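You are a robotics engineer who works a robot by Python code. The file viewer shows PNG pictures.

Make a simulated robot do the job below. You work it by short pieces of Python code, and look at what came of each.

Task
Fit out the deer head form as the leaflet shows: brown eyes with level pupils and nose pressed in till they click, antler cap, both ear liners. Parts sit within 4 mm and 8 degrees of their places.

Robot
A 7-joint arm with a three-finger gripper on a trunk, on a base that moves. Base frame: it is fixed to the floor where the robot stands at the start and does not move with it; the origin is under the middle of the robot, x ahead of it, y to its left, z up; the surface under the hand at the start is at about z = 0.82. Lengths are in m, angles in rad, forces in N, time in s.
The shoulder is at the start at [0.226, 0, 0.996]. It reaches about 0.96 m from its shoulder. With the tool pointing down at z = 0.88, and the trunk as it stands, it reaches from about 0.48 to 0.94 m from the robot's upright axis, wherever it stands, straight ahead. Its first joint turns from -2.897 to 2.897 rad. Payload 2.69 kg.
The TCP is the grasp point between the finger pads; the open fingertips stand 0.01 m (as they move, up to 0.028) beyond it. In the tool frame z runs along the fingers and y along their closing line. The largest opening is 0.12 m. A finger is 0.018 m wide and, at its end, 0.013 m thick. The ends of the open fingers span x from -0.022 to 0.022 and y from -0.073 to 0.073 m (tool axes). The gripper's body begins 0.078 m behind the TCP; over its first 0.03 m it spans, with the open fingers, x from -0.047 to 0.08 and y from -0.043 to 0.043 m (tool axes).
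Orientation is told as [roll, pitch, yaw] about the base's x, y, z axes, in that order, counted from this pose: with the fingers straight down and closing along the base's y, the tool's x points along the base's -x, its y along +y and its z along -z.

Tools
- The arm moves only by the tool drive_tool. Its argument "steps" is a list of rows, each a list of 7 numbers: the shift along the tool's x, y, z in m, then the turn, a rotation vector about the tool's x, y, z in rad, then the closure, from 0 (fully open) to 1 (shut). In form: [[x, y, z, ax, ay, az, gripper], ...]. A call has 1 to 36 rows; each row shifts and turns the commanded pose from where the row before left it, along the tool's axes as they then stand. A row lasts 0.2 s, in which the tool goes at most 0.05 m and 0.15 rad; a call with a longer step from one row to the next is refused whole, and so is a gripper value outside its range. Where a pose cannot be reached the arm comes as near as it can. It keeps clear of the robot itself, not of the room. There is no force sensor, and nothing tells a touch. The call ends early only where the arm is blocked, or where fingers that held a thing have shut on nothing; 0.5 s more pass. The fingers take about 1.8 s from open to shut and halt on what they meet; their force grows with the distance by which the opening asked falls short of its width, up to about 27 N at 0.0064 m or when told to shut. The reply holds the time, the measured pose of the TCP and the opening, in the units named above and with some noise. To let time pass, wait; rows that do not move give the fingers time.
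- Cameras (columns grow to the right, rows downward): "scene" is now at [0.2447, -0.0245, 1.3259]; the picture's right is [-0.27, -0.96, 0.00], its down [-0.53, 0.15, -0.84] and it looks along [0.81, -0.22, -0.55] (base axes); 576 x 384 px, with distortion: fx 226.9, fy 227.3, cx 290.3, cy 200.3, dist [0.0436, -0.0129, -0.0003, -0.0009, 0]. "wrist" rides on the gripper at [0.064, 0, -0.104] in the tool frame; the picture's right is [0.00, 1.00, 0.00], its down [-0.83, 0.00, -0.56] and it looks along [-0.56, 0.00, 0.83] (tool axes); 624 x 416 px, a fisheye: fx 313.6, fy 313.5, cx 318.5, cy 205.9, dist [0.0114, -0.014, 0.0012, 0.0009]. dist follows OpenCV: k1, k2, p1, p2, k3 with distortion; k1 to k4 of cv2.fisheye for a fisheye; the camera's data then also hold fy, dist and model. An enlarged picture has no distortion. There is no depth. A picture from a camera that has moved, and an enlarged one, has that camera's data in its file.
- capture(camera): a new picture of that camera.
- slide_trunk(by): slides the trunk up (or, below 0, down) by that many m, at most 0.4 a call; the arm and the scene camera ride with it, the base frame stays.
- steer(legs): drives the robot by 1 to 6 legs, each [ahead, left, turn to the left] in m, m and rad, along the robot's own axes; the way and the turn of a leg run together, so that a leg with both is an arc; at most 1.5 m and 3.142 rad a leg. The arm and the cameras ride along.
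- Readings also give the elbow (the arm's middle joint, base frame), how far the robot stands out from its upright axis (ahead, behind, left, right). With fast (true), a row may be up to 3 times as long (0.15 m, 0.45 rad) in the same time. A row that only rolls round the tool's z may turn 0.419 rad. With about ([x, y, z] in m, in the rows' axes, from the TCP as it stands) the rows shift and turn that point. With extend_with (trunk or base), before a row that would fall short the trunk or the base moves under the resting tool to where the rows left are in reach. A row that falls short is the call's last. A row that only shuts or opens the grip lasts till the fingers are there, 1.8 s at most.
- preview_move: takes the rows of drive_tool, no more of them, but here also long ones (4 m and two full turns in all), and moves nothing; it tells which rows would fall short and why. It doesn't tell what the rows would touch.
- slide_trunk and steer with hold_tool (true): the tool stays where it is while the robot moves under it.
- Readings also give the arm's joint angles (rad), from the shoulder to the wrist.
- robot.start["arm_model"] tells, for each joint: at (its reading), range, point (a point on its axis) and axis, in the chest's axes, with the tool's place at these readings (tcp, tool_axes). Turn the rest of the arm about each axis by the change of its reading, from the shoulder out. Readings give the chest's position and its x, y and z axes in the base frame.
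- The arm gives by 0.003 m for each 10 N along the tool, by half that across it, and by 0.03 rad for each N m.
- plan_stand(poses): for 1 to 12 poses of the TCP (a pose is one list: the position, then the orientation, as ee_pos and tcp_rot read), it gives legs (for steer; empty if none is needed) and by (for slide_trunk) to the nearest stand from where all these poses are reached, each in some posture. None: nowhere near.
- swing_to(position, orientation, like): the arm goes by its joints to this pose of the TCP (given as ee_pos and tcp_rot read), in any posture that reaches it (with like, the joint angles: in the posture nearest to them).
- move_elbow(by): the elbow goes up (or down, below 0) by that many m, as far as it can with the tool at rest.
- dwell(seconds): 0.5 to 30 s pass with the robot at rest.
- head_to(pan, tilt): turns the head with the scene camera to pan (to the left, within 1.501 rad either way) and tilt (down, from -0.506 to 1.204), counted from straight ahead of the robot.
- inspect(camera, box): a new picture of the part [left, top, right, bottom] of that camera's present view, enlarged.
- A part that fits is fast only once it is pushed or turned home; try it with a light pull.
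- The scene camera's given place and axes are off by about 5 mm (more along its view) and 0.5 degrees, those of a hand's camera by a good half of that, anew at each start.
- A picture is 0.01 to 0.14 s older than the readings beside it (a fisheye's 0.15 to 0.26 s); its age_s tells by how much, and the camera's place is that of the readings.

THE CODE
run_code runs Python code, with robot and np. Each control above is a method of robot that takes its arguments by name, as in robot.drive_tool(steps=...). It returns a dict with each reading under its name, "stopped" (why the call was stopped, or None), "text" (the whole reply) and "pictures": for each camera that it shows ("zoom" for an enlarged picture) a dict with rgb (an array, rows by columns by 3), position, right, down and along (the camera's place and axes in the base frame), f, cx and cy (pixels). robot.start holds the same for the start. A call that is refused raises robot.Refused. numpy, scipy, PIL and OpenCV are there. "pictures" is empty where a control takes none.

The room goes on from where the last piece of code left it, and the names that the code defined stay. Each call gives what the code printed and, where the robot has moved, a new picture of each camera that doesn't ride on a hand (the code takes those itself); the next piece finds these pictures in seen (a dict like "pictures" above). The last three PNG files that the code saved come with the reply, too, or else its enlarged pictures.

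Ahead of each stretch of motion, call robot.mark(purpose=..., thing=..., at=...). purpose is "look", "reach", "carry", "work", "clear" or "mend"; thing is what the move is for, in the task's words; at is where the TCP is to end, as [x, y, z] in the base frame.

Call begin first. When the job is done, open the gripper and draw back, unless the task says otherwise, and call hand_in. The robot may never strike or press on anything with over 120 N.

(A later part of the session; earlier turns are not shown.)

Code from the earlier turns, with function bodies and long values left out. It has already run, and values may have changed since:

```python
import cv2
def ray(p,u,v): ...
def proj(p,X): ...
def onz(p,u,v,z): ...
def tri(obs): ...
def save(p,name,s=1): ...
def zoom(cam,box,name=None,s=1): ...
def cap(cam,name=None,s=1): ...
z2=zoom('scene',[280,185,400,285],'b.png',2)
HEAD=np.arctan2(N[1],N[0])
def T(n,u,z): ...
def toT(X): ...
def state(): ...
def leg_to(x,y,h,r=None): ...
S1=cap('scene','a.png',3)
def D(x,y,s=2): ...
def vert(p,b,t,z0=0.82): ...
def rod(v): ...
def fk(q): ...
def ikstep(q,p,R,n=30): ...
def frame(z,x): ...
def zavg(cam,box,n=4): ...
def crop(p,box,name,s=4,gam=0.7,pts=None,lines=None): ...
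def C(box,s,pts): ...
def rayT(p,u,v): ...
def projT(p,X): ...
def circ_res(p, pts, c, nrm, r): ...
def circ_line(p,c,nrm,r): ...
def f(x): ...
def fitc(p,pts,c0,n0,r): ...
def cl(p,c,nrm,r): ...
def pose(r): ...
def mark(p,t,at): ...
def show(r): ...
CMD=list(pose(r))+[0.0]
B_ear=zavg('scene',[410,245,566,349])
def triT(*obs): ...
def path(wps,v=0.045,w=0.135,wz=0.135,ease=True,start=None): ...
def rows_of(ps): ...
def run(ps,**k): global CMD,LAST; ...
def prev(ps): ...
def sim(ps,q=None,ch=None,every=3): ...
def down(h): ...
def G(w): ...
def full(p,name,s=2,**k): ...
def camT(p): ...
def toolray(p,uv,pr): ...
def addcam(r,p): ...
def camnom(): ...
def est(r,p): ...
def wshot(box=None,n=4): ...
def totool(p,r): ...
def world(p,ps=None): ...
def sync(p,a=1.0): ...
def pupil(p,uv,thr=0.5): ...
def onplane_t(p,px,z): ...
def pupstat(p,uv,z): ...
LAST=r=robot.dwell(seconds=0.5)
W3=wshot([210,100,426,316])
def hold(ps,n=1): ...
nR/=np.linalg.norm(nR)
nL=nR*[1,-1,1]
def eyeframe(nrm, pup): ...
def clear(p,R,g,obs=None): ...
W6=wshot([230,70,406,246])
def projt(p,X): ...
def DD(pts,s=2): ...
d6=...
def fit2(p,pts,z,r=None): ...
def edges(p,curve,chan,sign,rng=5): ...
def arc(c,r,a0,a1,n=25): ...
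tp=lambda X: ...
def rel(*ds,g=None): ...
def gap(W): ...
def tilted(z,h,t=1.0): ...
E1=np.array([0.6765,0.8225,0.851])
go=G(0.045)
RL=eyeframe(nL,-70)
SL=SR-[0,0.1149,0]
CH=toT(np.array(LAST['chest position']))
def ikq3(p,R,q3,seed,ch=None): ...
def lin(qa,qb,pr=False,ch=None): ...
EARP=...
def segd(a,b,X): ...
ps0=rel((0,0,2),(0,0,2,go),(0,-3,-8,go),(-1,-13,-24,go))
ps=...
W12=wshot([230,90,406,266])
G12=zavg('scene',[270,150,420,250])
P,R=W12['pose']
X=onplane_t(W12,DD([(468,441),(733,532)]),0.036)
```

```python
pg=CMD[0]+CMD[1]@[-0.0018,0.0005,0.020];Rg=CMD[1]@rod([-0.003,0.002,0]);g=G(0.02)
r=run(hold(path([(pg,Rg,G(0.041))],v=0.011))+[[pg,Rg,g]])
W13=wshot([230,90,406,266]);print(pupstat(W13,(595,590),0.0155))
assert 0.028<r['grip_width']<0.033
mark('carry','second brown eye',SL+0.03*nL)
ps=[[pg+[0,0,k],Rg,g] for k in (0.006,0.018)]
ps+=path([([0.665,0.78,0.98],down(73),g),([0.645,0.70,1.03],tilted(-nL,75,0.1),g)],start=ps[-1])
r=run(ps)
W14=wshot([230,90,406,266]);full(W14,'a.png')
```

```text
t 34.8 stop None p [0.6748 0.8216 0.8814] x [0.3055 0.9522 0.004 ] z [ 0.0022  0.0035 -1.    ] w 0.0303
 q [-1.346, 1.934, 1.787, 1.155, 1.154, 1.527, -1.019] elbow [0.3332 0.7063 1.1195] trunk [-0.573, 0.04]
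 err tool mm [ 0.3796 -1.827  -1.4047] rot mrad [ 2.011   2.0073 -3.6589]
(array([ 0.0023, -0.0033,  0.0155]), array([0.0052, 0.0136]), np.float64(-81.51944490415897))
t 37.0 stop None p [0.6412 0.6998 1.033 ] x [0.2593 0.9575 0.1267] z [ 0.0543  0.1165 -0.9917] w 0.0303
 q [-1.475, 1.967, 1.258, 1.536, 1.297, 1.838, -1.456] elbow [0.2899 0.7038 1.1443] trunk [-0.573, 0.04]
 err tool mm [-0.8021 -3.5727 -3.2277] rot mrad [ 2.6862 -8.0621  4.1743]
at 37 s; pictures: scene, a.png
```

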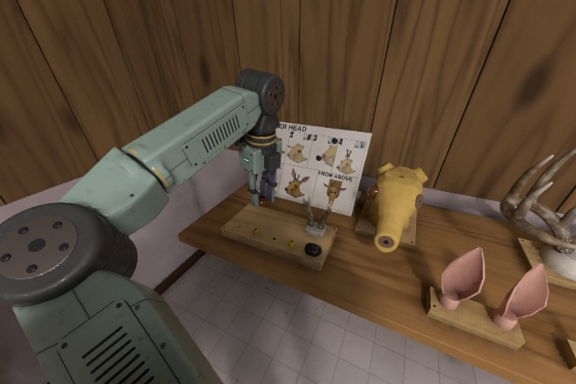

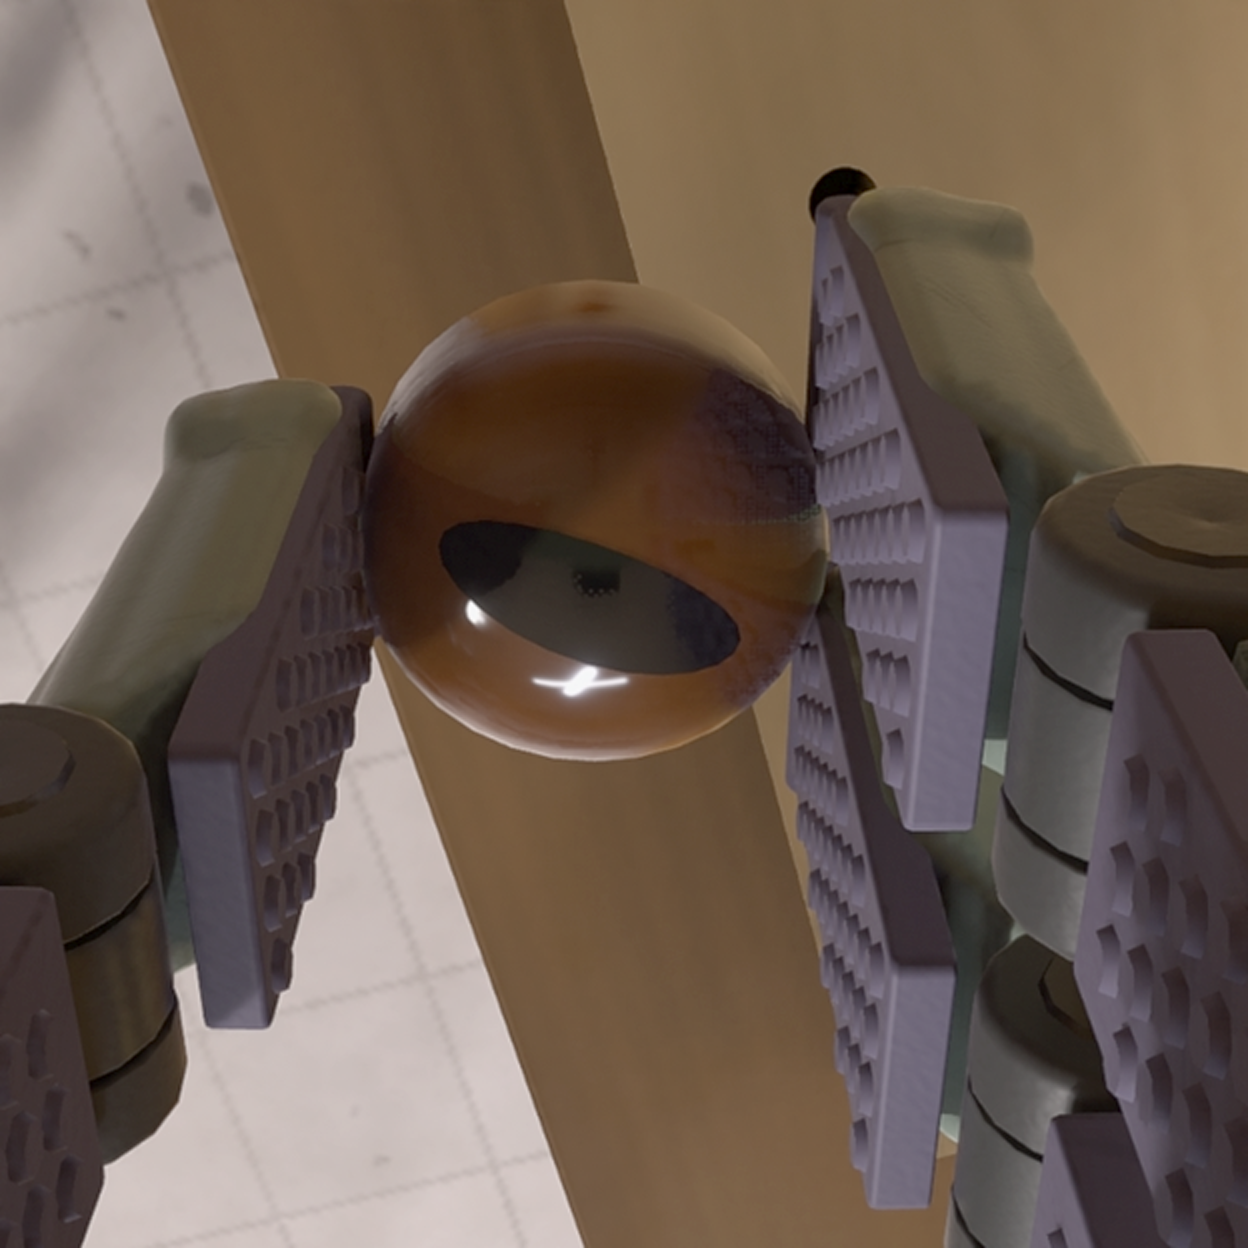

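```python
def goto(n0,u0,dh=0,**k):
    global LAST,CMD,CH
    b=T(n0,u0,0);LAST=r=robot.steer(legs=[leg_to(b[0],b[1],HEAD+dh,LAST)],**k);show(r)
    if r['stopped']:print(r['text'])
    CMD=list(pose(r))+[CMD[2]];CH=toT(np.array(r['chest position']));print('chest',CH,r['robot x, y, heading'][2]-HEAD);return r
X=onplane_t(W14,DD([(441,543),(739,643)]),0.0165);print(np.degrees(np.arctan2(*(X[0]-X[1])[[1,0]])))
r=goto(-0.04,-0.10)
RL=eyeframe(nL,-69.0)
pre=SL+RL@[0.004,0.006,-0.075]
ps=path([([0.67,0.235,1.075],tilted(-nL,77,0.3),g),([0.77,0.255,1.065],tilted(-nL,82,0.72),g),(pre,RL,g)])
prev(ps);qq=sim(ps);print(np.array([clear(*x).min() for x in ps]))
C_head=zavg('scene',[215,140,335,220]);full(C_head,'a.png')
C_ear=zavg('scene',[220,170,370,270]);full(C_ear,'b.png')
```

```text
-69.65511374740355
t 42.1 stop None p [0.6005 0.2141 1.031 ] x [0.2631 0.9562 0.1286] z [ 0.0563  0.1179 -0.9914] w 0.0303
 q [-1.442, 1.881, 1.175, 1.536, 1.386, 1.925, -1.477] elbow [0.2578 0.2254 1.1182] trunk [-0.573, 0.04]
chest [ 0.081  -0.1052  0.9966] 0.002710329581880999
11 every row is in reach
0 [0.616 0.219 1.044] [-1.4   1.9   1.17  1.5   1.44  1.92 -1.47] 0.0 elb [0.271 0.221 1.125]
3 [0.7   0.241 1.074] [-1.23  1.89  1.18  1.44  1.87  1.85 -1.49] 0.0 elb [0.326 0.202 1.121]
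6 [0.763 0.253 1.067] [-1.15  1.85  1.32  1.51  2.25  1.71 -1.65] 0.0 elb [0.353 0.195 1.104]
9 [0.806 0.266 1.027] [-1.1   1.79  1.56  1.57  2.66  1.59 -1.92] 0.0 elb [0.371 0.192 1.075]
10 [0.812 0.267 1.016] [-1.09  1.79  1.63  1.57  2.72  1.58 -1.99] 0.0 elb [0.375 0.19  1.073]
[0.0245 0.021  0.0199 0.0176 0.0275 0.0429 0.0561 0.0554 0.0403 0.0337 0.033 ]
at 42 s; pictures: scene, a.png, b.png
```

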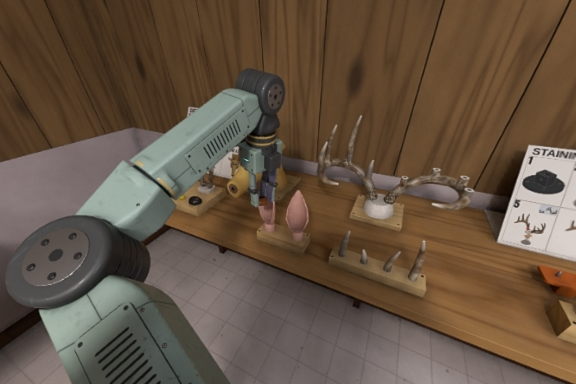

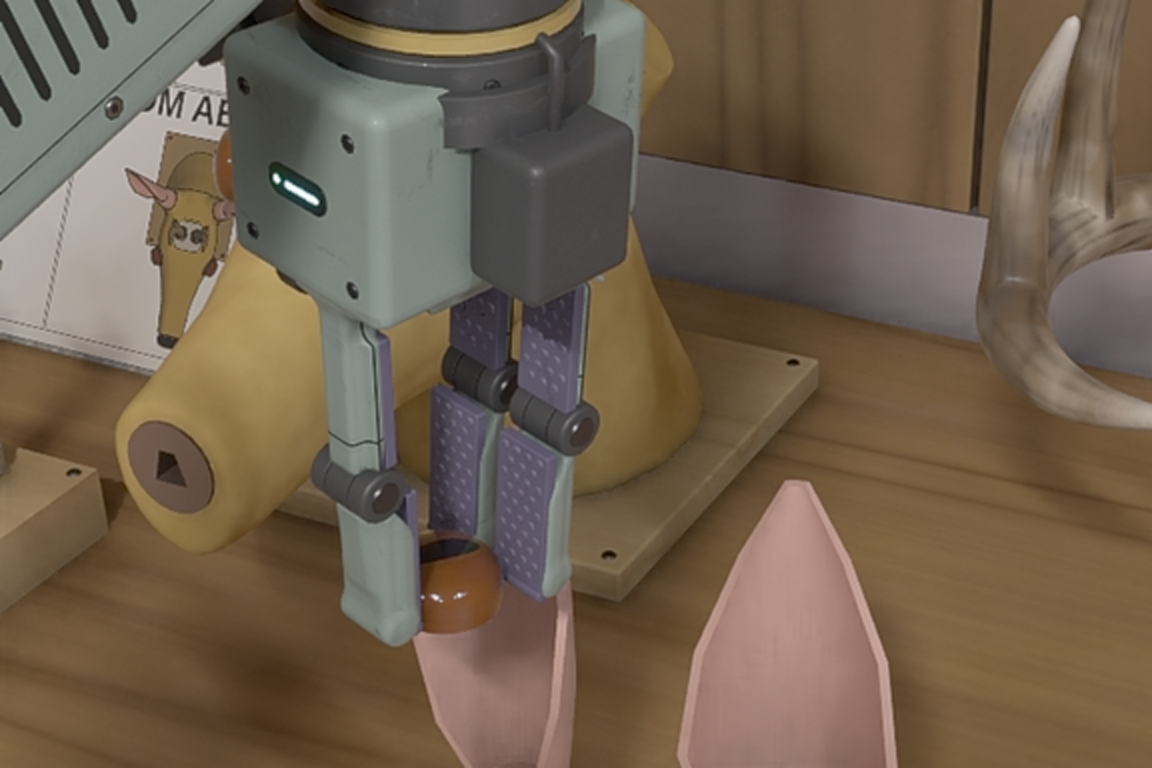

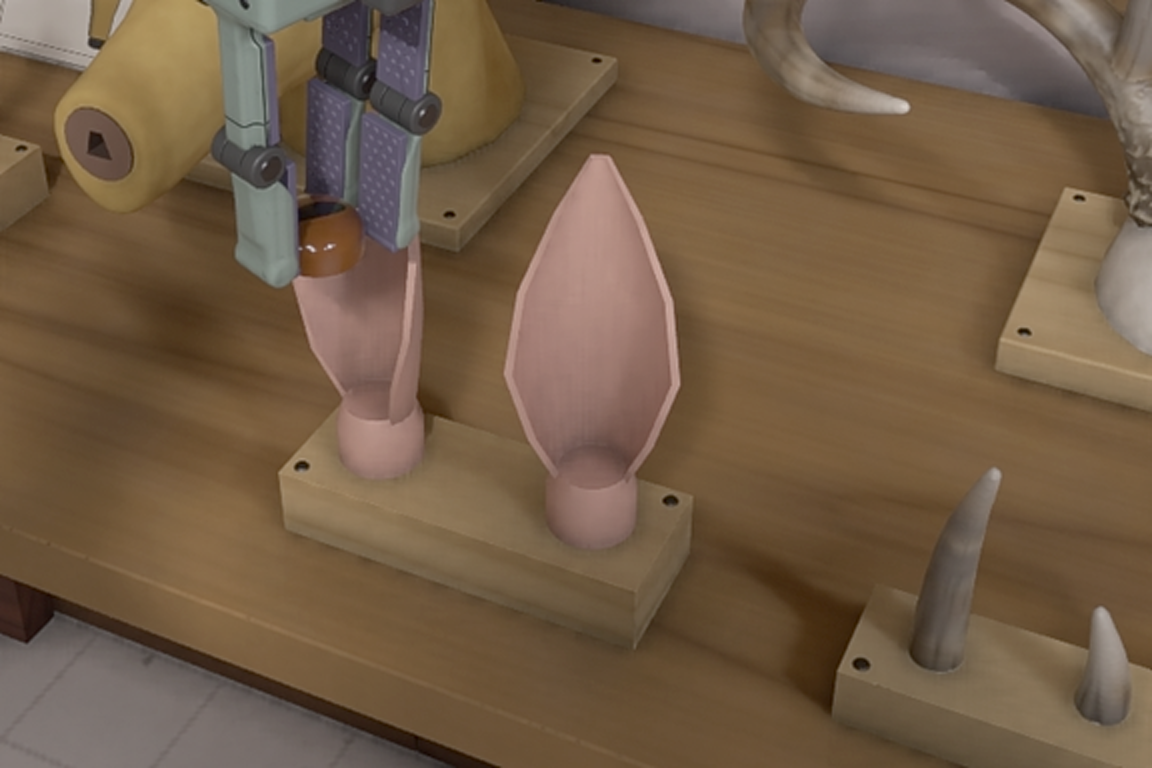

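```python
S2=cap('scene','a.png',2)
for a,b in [((1310,425),(335,126)),((1402,390),(360,116)),((1289,492),(325.5,142))]:
    X,e=tri([(S1,*D(*a,3)),(S2,*b)]);print(toT(X),e)
print(triT((z2,(1068,117)),(C_ear,(908,106))))
print('ear2',triT((z2,(757,187)),(C_ear,(600,156)),(B_ear,(962,136))))
pre=SL+RL@[-0.006,0.006,-0.078]
ps=path([([0.66,0.23,1.085],tilted(-nL,77,0.3),g),([0.77,0.255,1.065],tilted(-nL,82,0.72),g),(pre,RL,g)])
prev(ps);qq=sim(ps);print(np.array([clear(*x).min() for x in ps]));pts=fk(qq)[2]+CH;print(pts[5],segd(pts[4],pts[5],EARP))
```

```text
[0.9094 0.1225 1.1317] [0.0016 0.0016]
[0.9626 0.0605 1.1549] [0.0004 0.0004]
[0.8423 0.1287 1.0989] [0. 0.]
(array([0.7679, 0.0586, 1.0099]), array([0.0005, 0.0005]))
ear2 (array([0.6852, 0.1473, 1.0096]), array([0.0005, 0.0006, 0.0011]))
11 every row is in reach
0 [0.613 0.218 1.047] [-1.41  1.9   1.17  1.5   1.44  1.92 -1.47] 0.0 elb [0.268 0.221 1.128]
3 [0.691 0.238 1.083] [-1.25  1.9   1.17  1.46  1.84  1.86 -1.5 ] 0.0 elb [0.319 0.203 1.128]
6 [0.763 0.254 1.068] [-1.15  1.85  1.32  1.51  2.25  1.71 -1.65] 0.0 elb [0.352 0.195 1.105]
9 [0.808 0.261 1.019] [-1.09  1.78  1.57  1.57  2.67  1.6  -1.94] 0.0 elb [0.374 0.191 1.072]
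10 [0.813 0.262 1.007] [-1.08  1.78  1.64  1.57  2.73  1.59 -2.01] 0.0 elb [0.378 0.189 1.071]
[0.0273 0.0313 0.0326 0.0249 0.0284 0.0436 0.0565 0.0538 0.0382 0.0338 0.0321]
[0.7134 0.0533 1.0536] [0.0867 0.1559 0.0914 0.1174 0.1175 0.144 ]
at 42 s; pictures: scene, a.png
```

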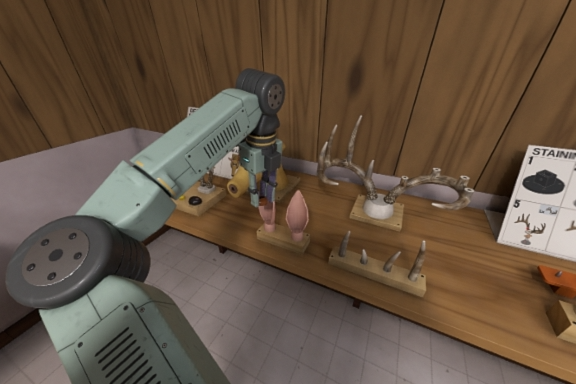

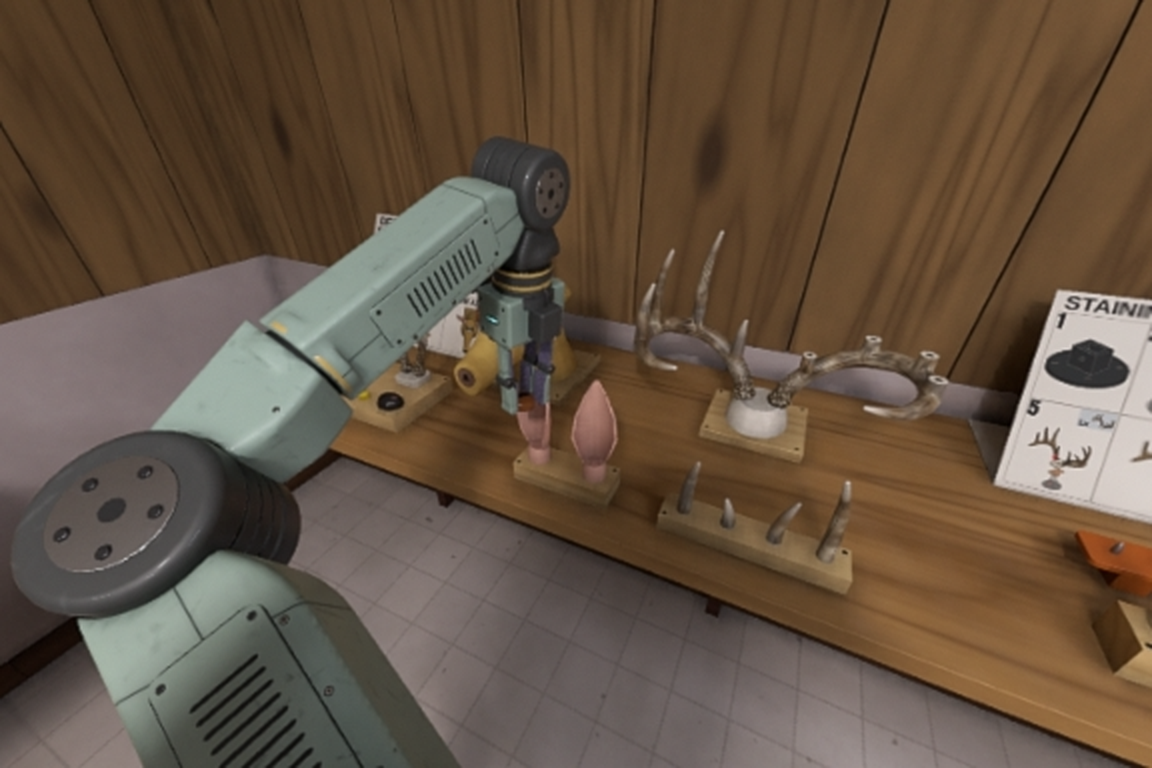

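```python
cz=DD([(838,0),(850,28),(875,57),(915,83),(965,103),(1020,113),(1068,117)])
cz=np.vstack([np.linspace(a,b,20) for a,b in zip(cz,cz[1:])])
BEAM=[]
for uv in [(772,10),(775,35),(788,62),(815,84),(850,98),(880,104),(908,106)]:
    best=min((tri([(z2,*c),(C_ear,*D(*uv))]) for c in cz),key=lambda t:t[1].sum());print(toT(best[0]),best[1]);BEAM.append(toT(best[0]))
BEAM=np.array(BEAM+[[0.8423,0.1287,1.0989],[0.845,0.14,1.05]])
pre=SL+RL@[-0.005,0.0,-0.078]
ps=path([([0.66,0.23,1.085],tilted(-nL,77,0.3),g),([0.765,0.255,1.065],tilted(-nL,82,0.72),g),(pre,RL,g)])
print(np.array([clear(*x,BEAM).min() for x in ps]),clear(pre,RL,g,BEAM),clear(SL+0.03*nL,RL,g,BEAM))
print(np.array([clear(*x).min() for x in ps]),clear(SL+0.03*nL,RL,g,EARP))
```

```text
[0.8431 0.1375 0.9991] [0.0012 0.0012]
[0.8345 0.1324 0.9936] [0. 0.]
[0.8198 0.1214 0.9903] [0. 0.]
[0.8134 0.1073 0.9864] [0.0001 0.0001]
[0.7326 0.0718 1.0281] [0. 0.]
[0.7532 0.0657 1.0169] [0. 0.]
[0.9686 0.1017 0.9001] [0. 0.]
[0.1462 0.1427 0.1433 0.1316 0.1165 0.094  0.0763 0.0624 0.0466 0.0053 0.    ] [0.0299 0.0247 0.0194 0.0242 0.     0.0049 0.1841 0.0661 0.0473] [0.0317 0.0283 0.0315 0.0456 0.     0.0092 0.1865 0.0705 0.0476]
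[0.0272 0.0313 0.0326 0.025  0.0274 0.041  0.0528 0.0517 0.0337 0.0279 0.0261] [0.0265 0.0539 0.0426 0.0574 0.0708 0.0835]
at 42 s; pictures: none, as the robot has not moved
```

```python
BEAM[4]=[0.795,0.09,0.997];BEAM[5]=[0.78,0.073,1.005];BEAM[6]=[0.768,0.059,1.01]
cl_=np.array([clear(*x,BEAM).min() for x in ps]);print(cl_)
assert cl_.min()>0.015
r=run(hold(ps,2))
W15=wshot([230,70,406,246]);full(W15,'a.png')
G15=zavg('scene',[215,135,395,255]);full(G15,'b.png')
```

```text
[0.1799 0.1702 0.1596 0.1408 0.1165 0.094  0.0763 0.0624 0.0466 0.0349 0.0188]
t 45.5 stop None p [0.8083 0.2635 1.0083] x [-0.2407  0.3243  0.9148] z [ 0.4235  0.8832 -0.2017] w 0.0303
 q [-1.086, 1.902, 1.751, 1.593, 2.609, 1.536, -2.11] elbow [0.3706 0.1807 1.1049] trunk [-0.573, 0.04]
 err tool mm [ 1.5857  1.7964 -0.4631] rot mrad [ 0.5519 -5.3396  1.419 ]
at 46 s; pictures: scene, a.png, b.png
```

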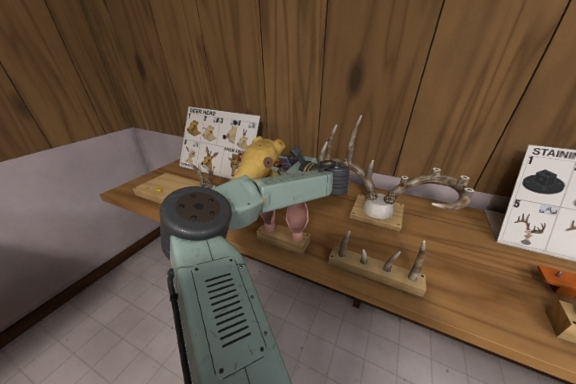

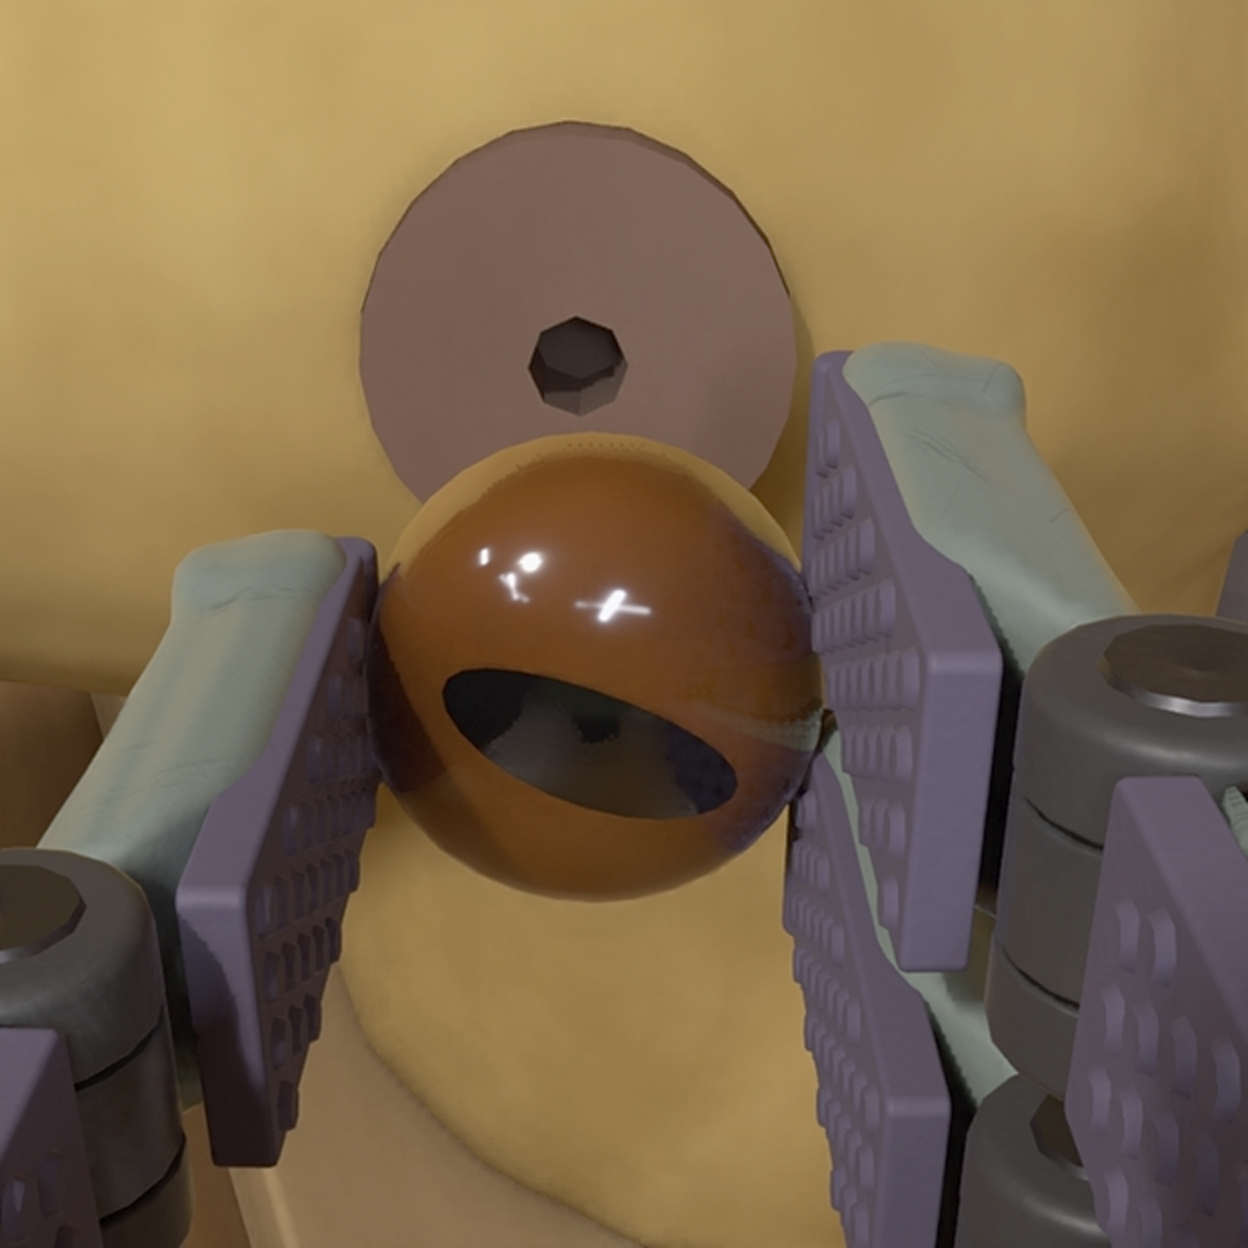

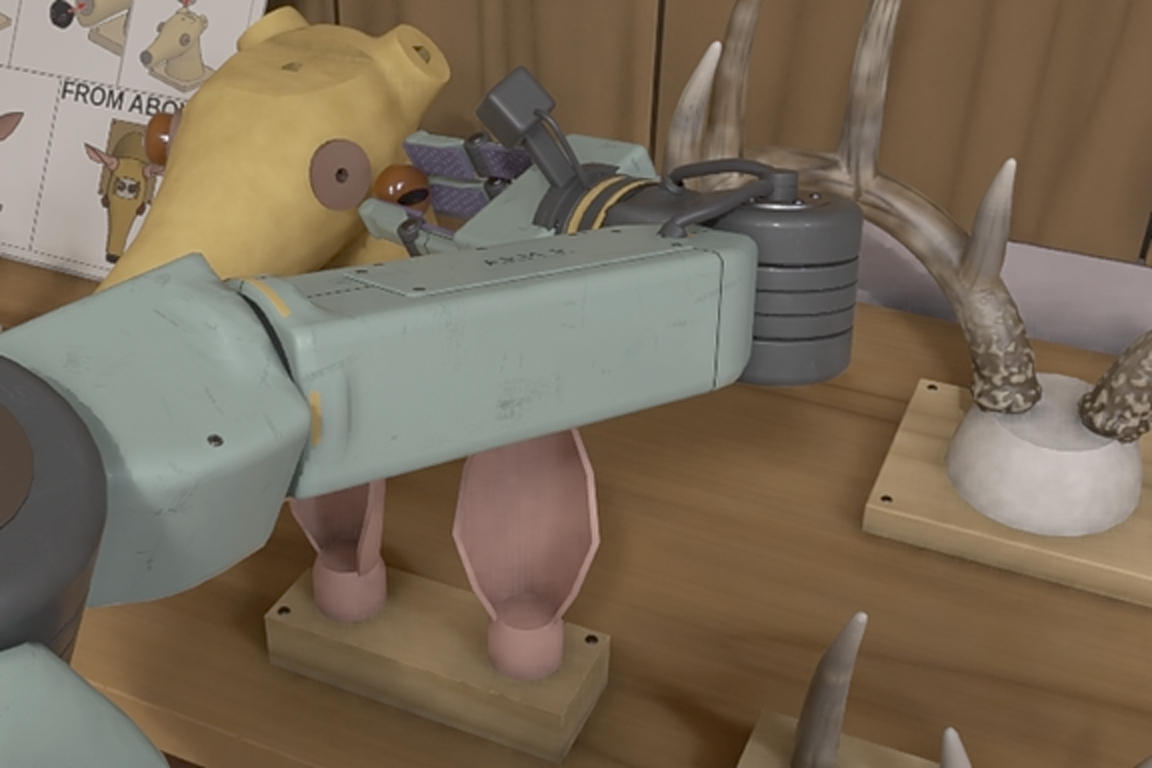

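```python
C_top=zavg('scene',[240,132,312,180]);W15f=wshot()
P,R=W15['pose']
d15=DD([(361,365),(364,312),(381,256),(412,209),(457,168),(511,142),(570,132),(628,138),(683,160),(731,198),(767,246),(789,300),(795,355),(790,410),(770,462),(370,420),(392,468)])
for z in (0.077,0.079,0.081):print(z,fit2(W15,d15,z))
print('ref',fit2(W6,d6,0.081))
o15=DD([(576,317),(611,329),(627,363),(614,399),(579,415),(544,402),(528,367),(541,332)])
X=onplane_t(W15,o15,0.079);print(X.mean(0)*1000,np.linalg.norm(X-X.mean(0),axis=1)*1000,np.degrees(np.arctan2(*(X-X.mean(0))[:,[1,0]].T)))
print(1000*R.T@(SL-P))
e=edges(W15,projt(W15,arc([0,0.0003,0.030],0.016,-40,40)),[1,1,0],-1,6);print(fit2(W15,e,0.030,0.0159))
e=edges(W6,projt(W6,arc([0,0.0003,0.030],0.016,-10,50)),[1,0,-1],-1,6);print('ref',fit2(W6,e,0.030,0.0159))
print(onplane_t(W15,DD([(368,680),(825,680),(590,743)]),0.022)*1000,onplane_t(W6,DD([(364,680),(827,680),(594,739)]),0.022)*1000)
full(C_top,'a.png');full(W15f,'b.png')
```

```text
0.077 (array([ 5.92  , -1.7375, 19.46  ]), np.float64(0.10079653252887917))
0.079 (array([ 5.3053, -1.7801, 19.676 ]), np.float64(0.10191525098091928))
0.081 (array([ 4.6907, -1.8227, 19.892 ]), np.float64(0.10303396943996551))
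ref (array([ 9.7269, 16.9403, 19.8305]), np.float64(0.13418387389353292))
[ 5.2363 -1.8464 79.    ] [4.3519 4.4759 4.4668 4.459  4.5011 4.5211 4.4632 4.4175] [  -1.2844   42.3432   86.4257  132.3819  178.7254 -137.143   -91.6448  -47.0401]
[ 4.3802 -0.8914 78.0829]
(array([-0.0404,  0.2278, 17.    ]), np.float64(0.02761225252335213))
ref (array([ 0.0221,  0.1454, 17.    ]), np.float64(0.028104504135171494))
[[  1.3697 -14.9786  22.    ]
 [  1.5201  15.9851  22.    ]
 [ -3.3306   0.0373  22.    ]] [[  1.3684 -15.2495  22.    ]
 [  1.5208  16.1207  22.    ]
 [ -3.0207   0.3146  22.    ]]
at 46 s; pictures: a.png, b.png
```

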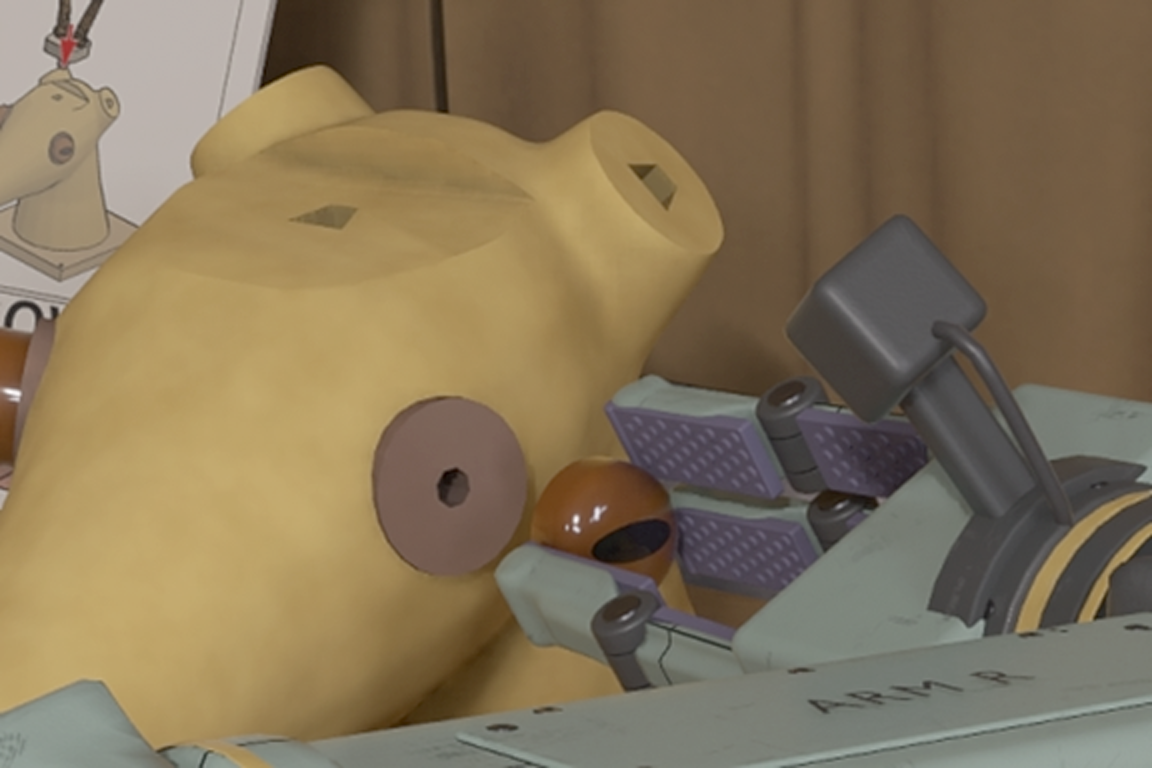

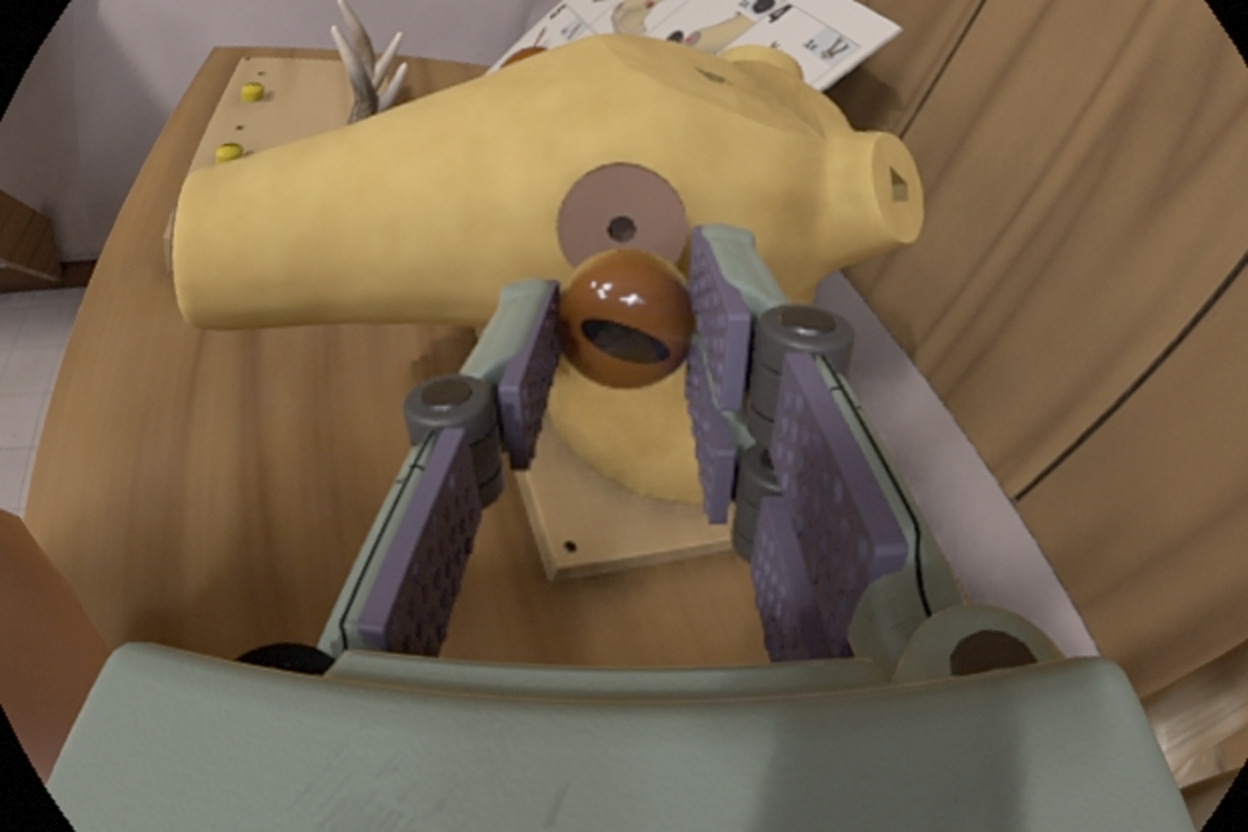

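```python
W15e=wshot([400,40,500,140])
SL=P+R@[0.00493,-0.00187,0.080]
r=run(rel((3,-1.6,12),(4.6,-2.4,28),(4.7,-2.5,35),(4.7,-2.5,35),(4.7,-2.5,35)))
W16=wshot([230,90,406,266]);P,R=W16['pose'];h=R.T@(SL-P);print(1000*h)
full(W16,'a.png',lines=[projt(W16,arc(h,0.0198,0,360,90))])
G16=zavg('scene',[240,138,312,186]);full(G16,'b.png')
```

```text
t 46.6 stop None p [0.8175 0.2976 1.0035] x [-0.2477  0.3202  0.9144] z [ 0.4234  0.8847 -0.1951] w 0.0303
 q [-1.091, 1.878, 1.765, 1.506, 2.637, 1.456, -2.087] elbow [0.3743 0.1861 1.0974] trunk [-0.573, 0.04]
 err tool mm [ 1.185  -0.9878 -0.4746] rot mrad [-1.1478  1.2171 -3.4229]
[-0.8607  1.9075 44.9147]
at 47 s; pictures: scene, a.png, b.png
```

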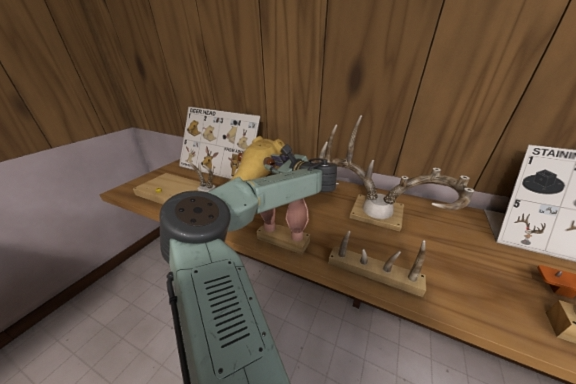

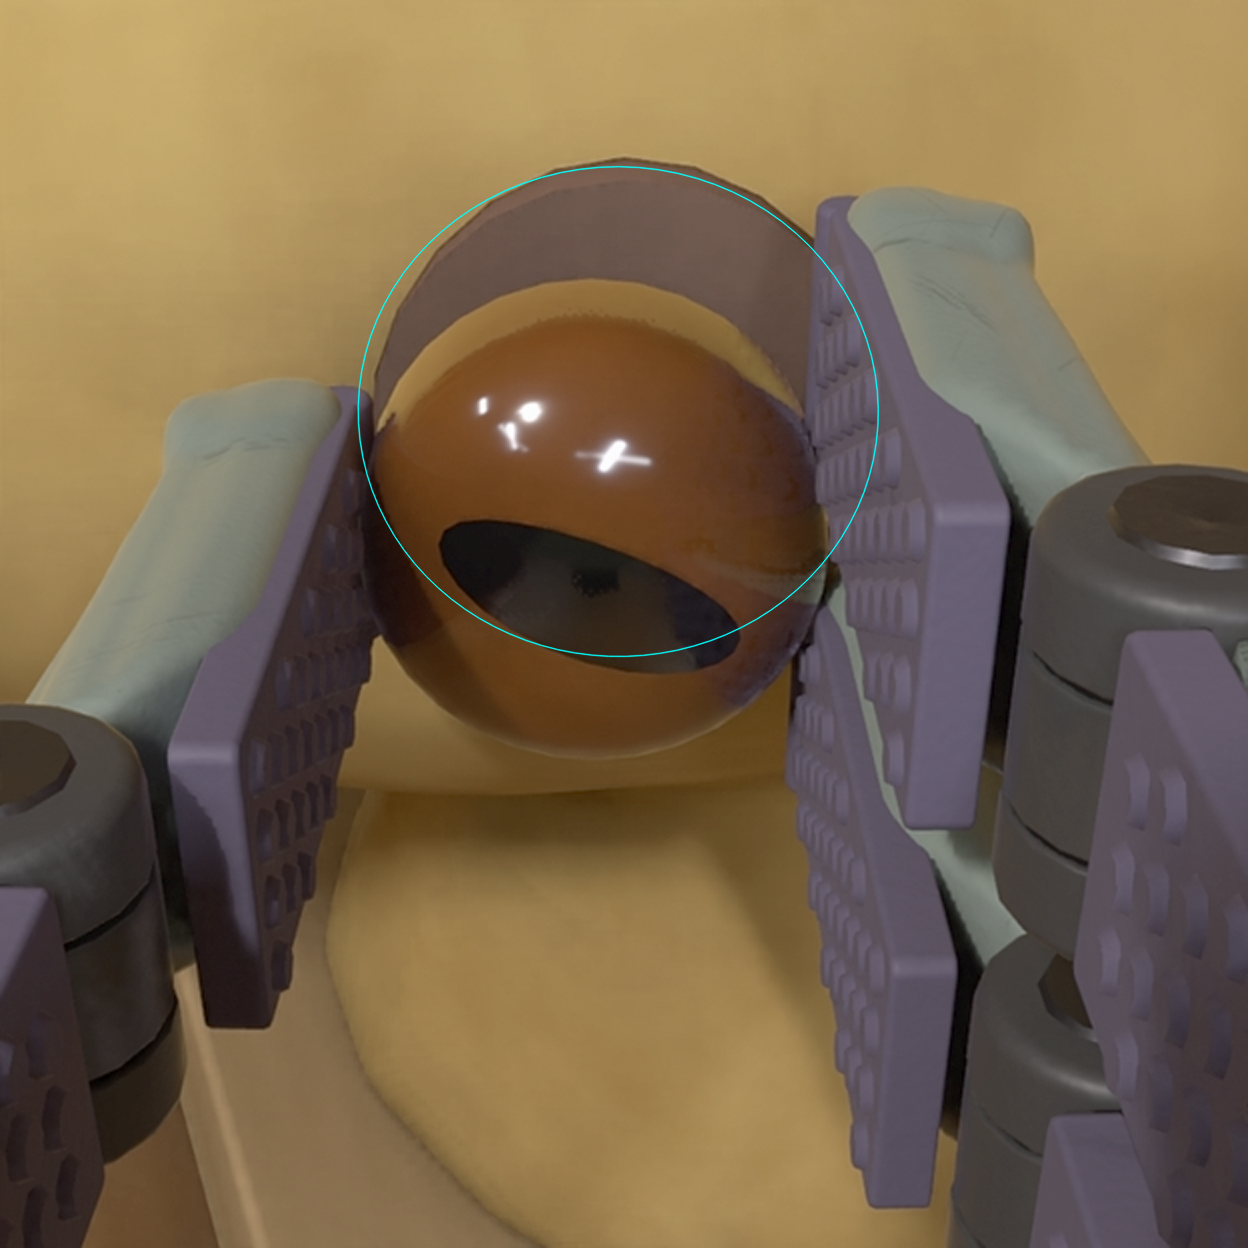

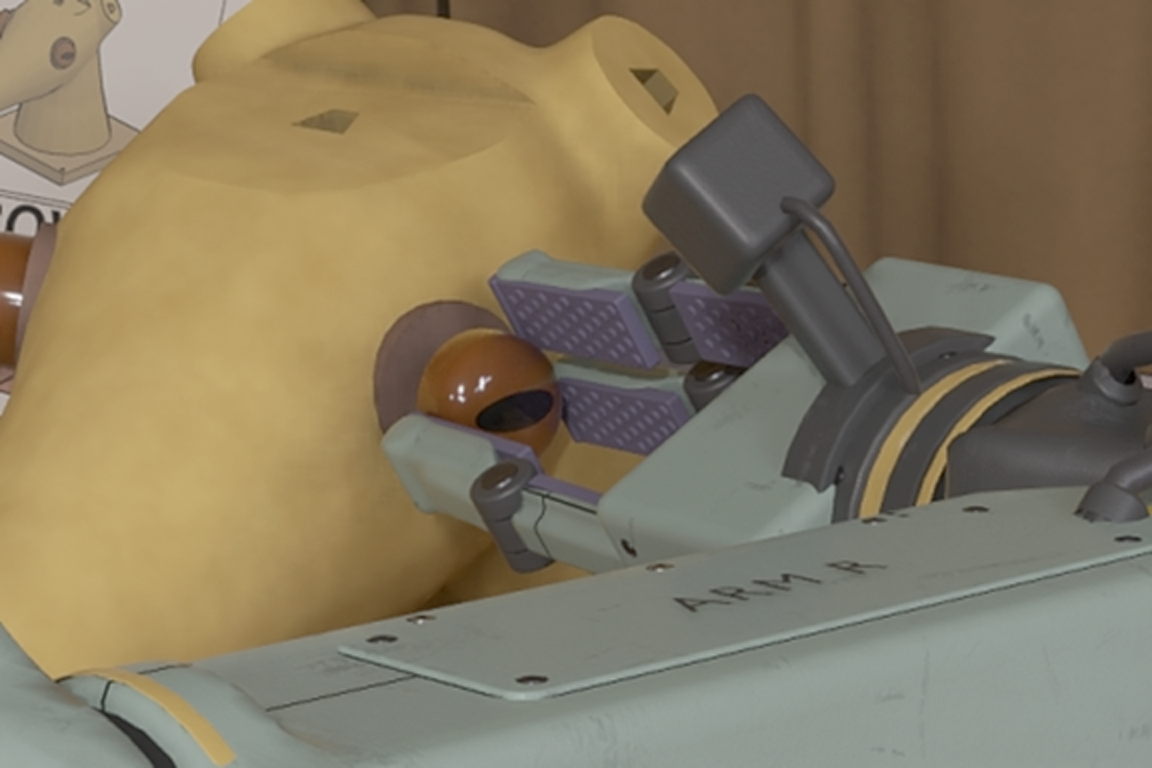

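```python
def disc(W,h,chan=[1,1,1],sign=0):
    a=np.vstack([edges(W,projt(W,arc(h,0.0198,-35,35,15)),chan,sign,2.5),edges(W,projt(W,arc(h,0.0198,-80,-62,5)),[1,1,0],1,4)])
    return fit2(W,a,h[2],0.0198),a
print(fit2(W16,DD([(375,380),(392,318),(428,262),(560,188),(627,180),(692,188),(750,212)]),0.045,0.0198))
f_,a=disc(W16,[-0.002,0.003,0.045]);print(f_)
r=run(rel((-1.9,2.0,3),(-1.9,2.0,3),(-1.9,2.0,3)))
W17=wshot([230,90,406,266]);P,R=W17['pose'];h=R.T@(SL-P);print(1000*h)
crop(W17,(150,50,450,350),'a.png',4,lines=[projt(W17,arc([0.0002,0.0006,h[2]],0.0198,0,360,90))])
```

```text
(array([-1.8636,  2.5501, 17.    ]), np.float64(0.14459861817373415))
(array([-1.9057,  2.6974, 17.    ]), np.float64(0.09290904843876237))
t 47.3 stop None p [0.8214 0.2995 1.0029] x [-0.2477  0.3202  0.9144] z [ 0.4234  0.8847 -0.1951] w 0.0303
 q [-1.08, 1.873, 1.768, 1.489, 2.639, 1.45, -2.084] elbow [0.3762 0.1861 1.0954] trunk [-0.573, 0.04]
 err tool mm [ 2.1695 -0.3626  0.0068] rot mrad [-1.1478  1.2171 -3.4229]
[ 0.7971  0.0239 41.947 ]
at 47 s; pictures: scene, a.png
```

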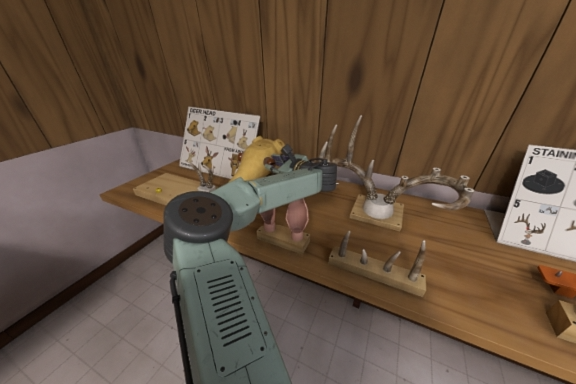

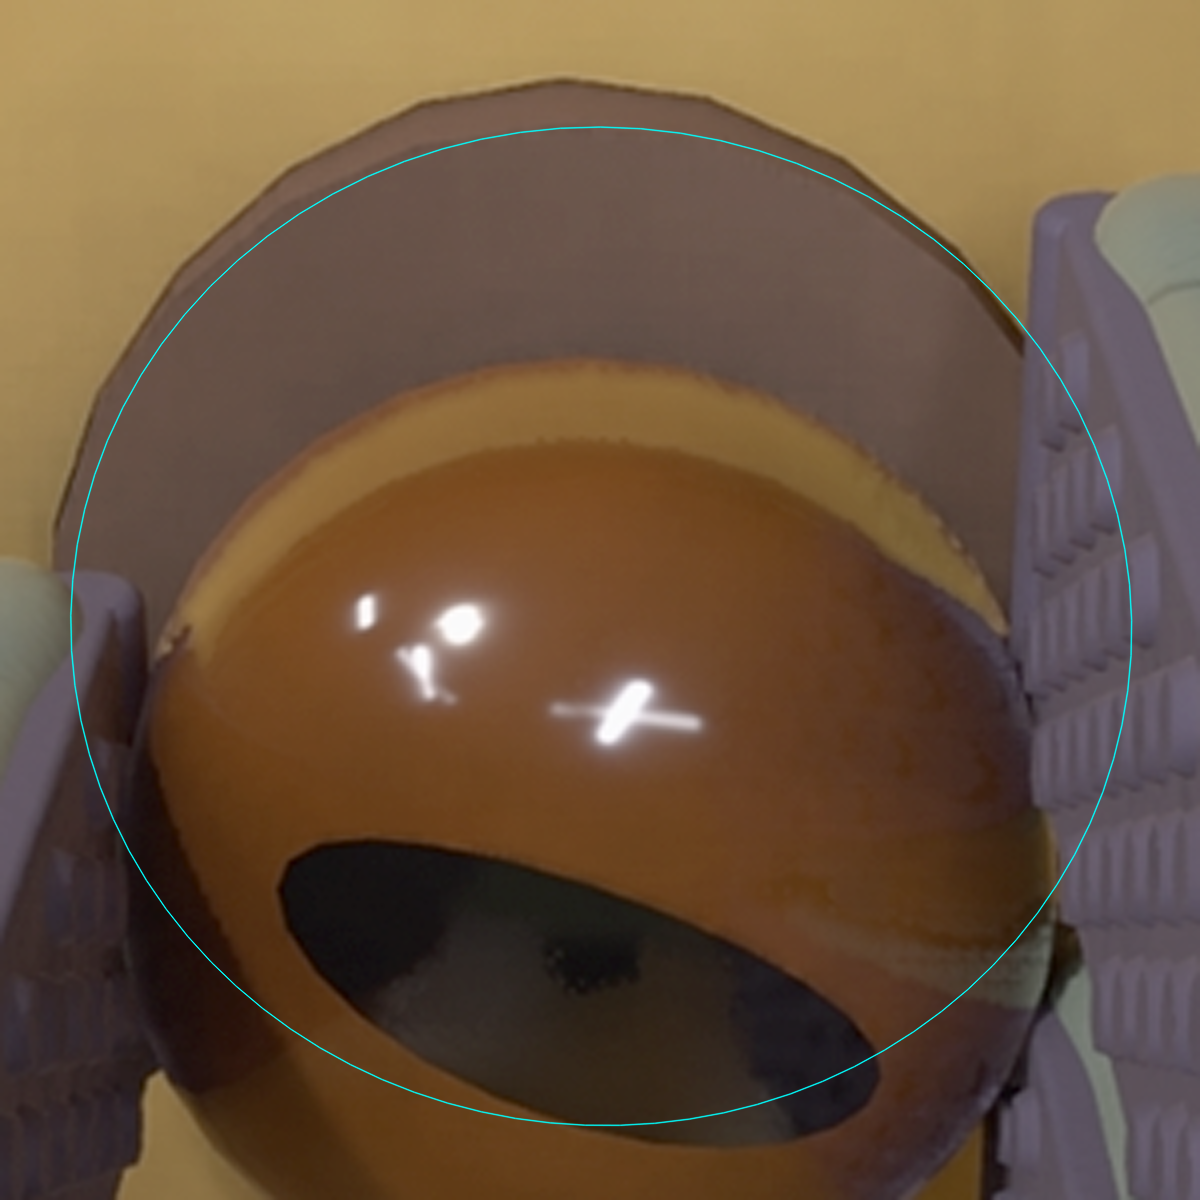

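```python
mark('work','second brown eye',SL+0.03*nL)
def bg(a,b,box):
    x0,y0,x1,y1=box;f=lambda p:p['rgb'][y0:y1,x0:x1].astype(np.float32).mean(2)
    return np.round(cv2.phaseCorrelate(f(a),f(b),cv2.createHanningWindow((x1-x0,y1-y0),cv2.CV_32F))[0],2)
Gf=zavg('scene',[240,138,312,186])
pfree=pose(LAST)[0]
r=run(rel((0,-0.5,3),(0,-0.5,7),(0,-0.5,11),(0,-0.5,15)))
adv=(pose(r)[0]-pfree)@CMD[1][:,2];print('adv',adv)
if adv>0.009:
    r=run(rel((0,0,3),(0,0,6),(0,0,6)))
    adv=(pose(r)[0]-pfree)@CMD[1][:,2];print('adv',adv)
    Gp=zavg('scene',[240,138,312,186]);print(bg(Gf,Gp,(60,0,300,110)))
    W18=wshot([230,90,406,266])
    back=adv*1000-21-2.3
    r=run(rel((0,0,back/2),(0,0,back),(0,0,back),(0,0,back)))
    print('adv',(pose(r)[0]-pfree)@CMD[1][:,2])
Gq=zavg('scene',[240,138,312,186]);print(bg(Gf,Gq,(60,0,300,110)));full(Gq,'b.png')
W19=wshot([230,90,406,266])
crop(W19,(150,50,450,350),'a.png',4,lines=[projt(W19,arc([0,0.0001,0.030],0.0198,0,360,90))])
```

```text
t 48.4 stop None p [0.8256 0.3083 1.0014] x [-0.2493  0.3202  0.914 ] z [ 0.4165  0.8875 -0.1973] w 0.0303
 q [-1.072, 1.861, 1.773, 1.447, 2.644, 1.426, -2.072] elbow [0.3773 0.182  1.0915] trunk [-0.573, 0.04]
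 err tool mm [ 2.6008  0.2337 -5.1833] rot mrad [ 6.5948  1.7828 -4.8915]
adv 0.009809929362769464
t 49.1 stop None p [0.8256 0.3083 1.0015] x [-0.2472  0.3182  0.9152] z [ 0.417   0.8875 -0.196 ] w 0.0303
 q [-1.07, 1.859, 1.773, 1.443, 2.646, 1.424, -2.07] elbow [0.3794 0.1812 1.0891] trunk [-0.573, 0.04]
 err tool mm [  2.6924   0.2688 -11.2029] rot mrad [ 5.6854  2.8812 -2.069 ]
adv 0.00979026948550668
[-1.29  3.51]
t 50.0 stop None p [0.8254 0.3083 1.0014] x [-0.2488  0.3182  0.9148] z [ 0.4206  0.8863 -0.1939] w 0.0303
 q [-1.075, 1.861, 1.77, 1.454, 2.649, 1.429, -2.073] elbow [0.3777 0.183  1.0923] trunk [-0.573, 0.04]
 err tool mm [2.6402 0.1056 2.2811] rot mrad [ 1.4289  3.4662 -3.5216]
adv 0.009764600565480777
[1.65 0.18]
at 50 s; pictures: scene, b.png, a.png
```

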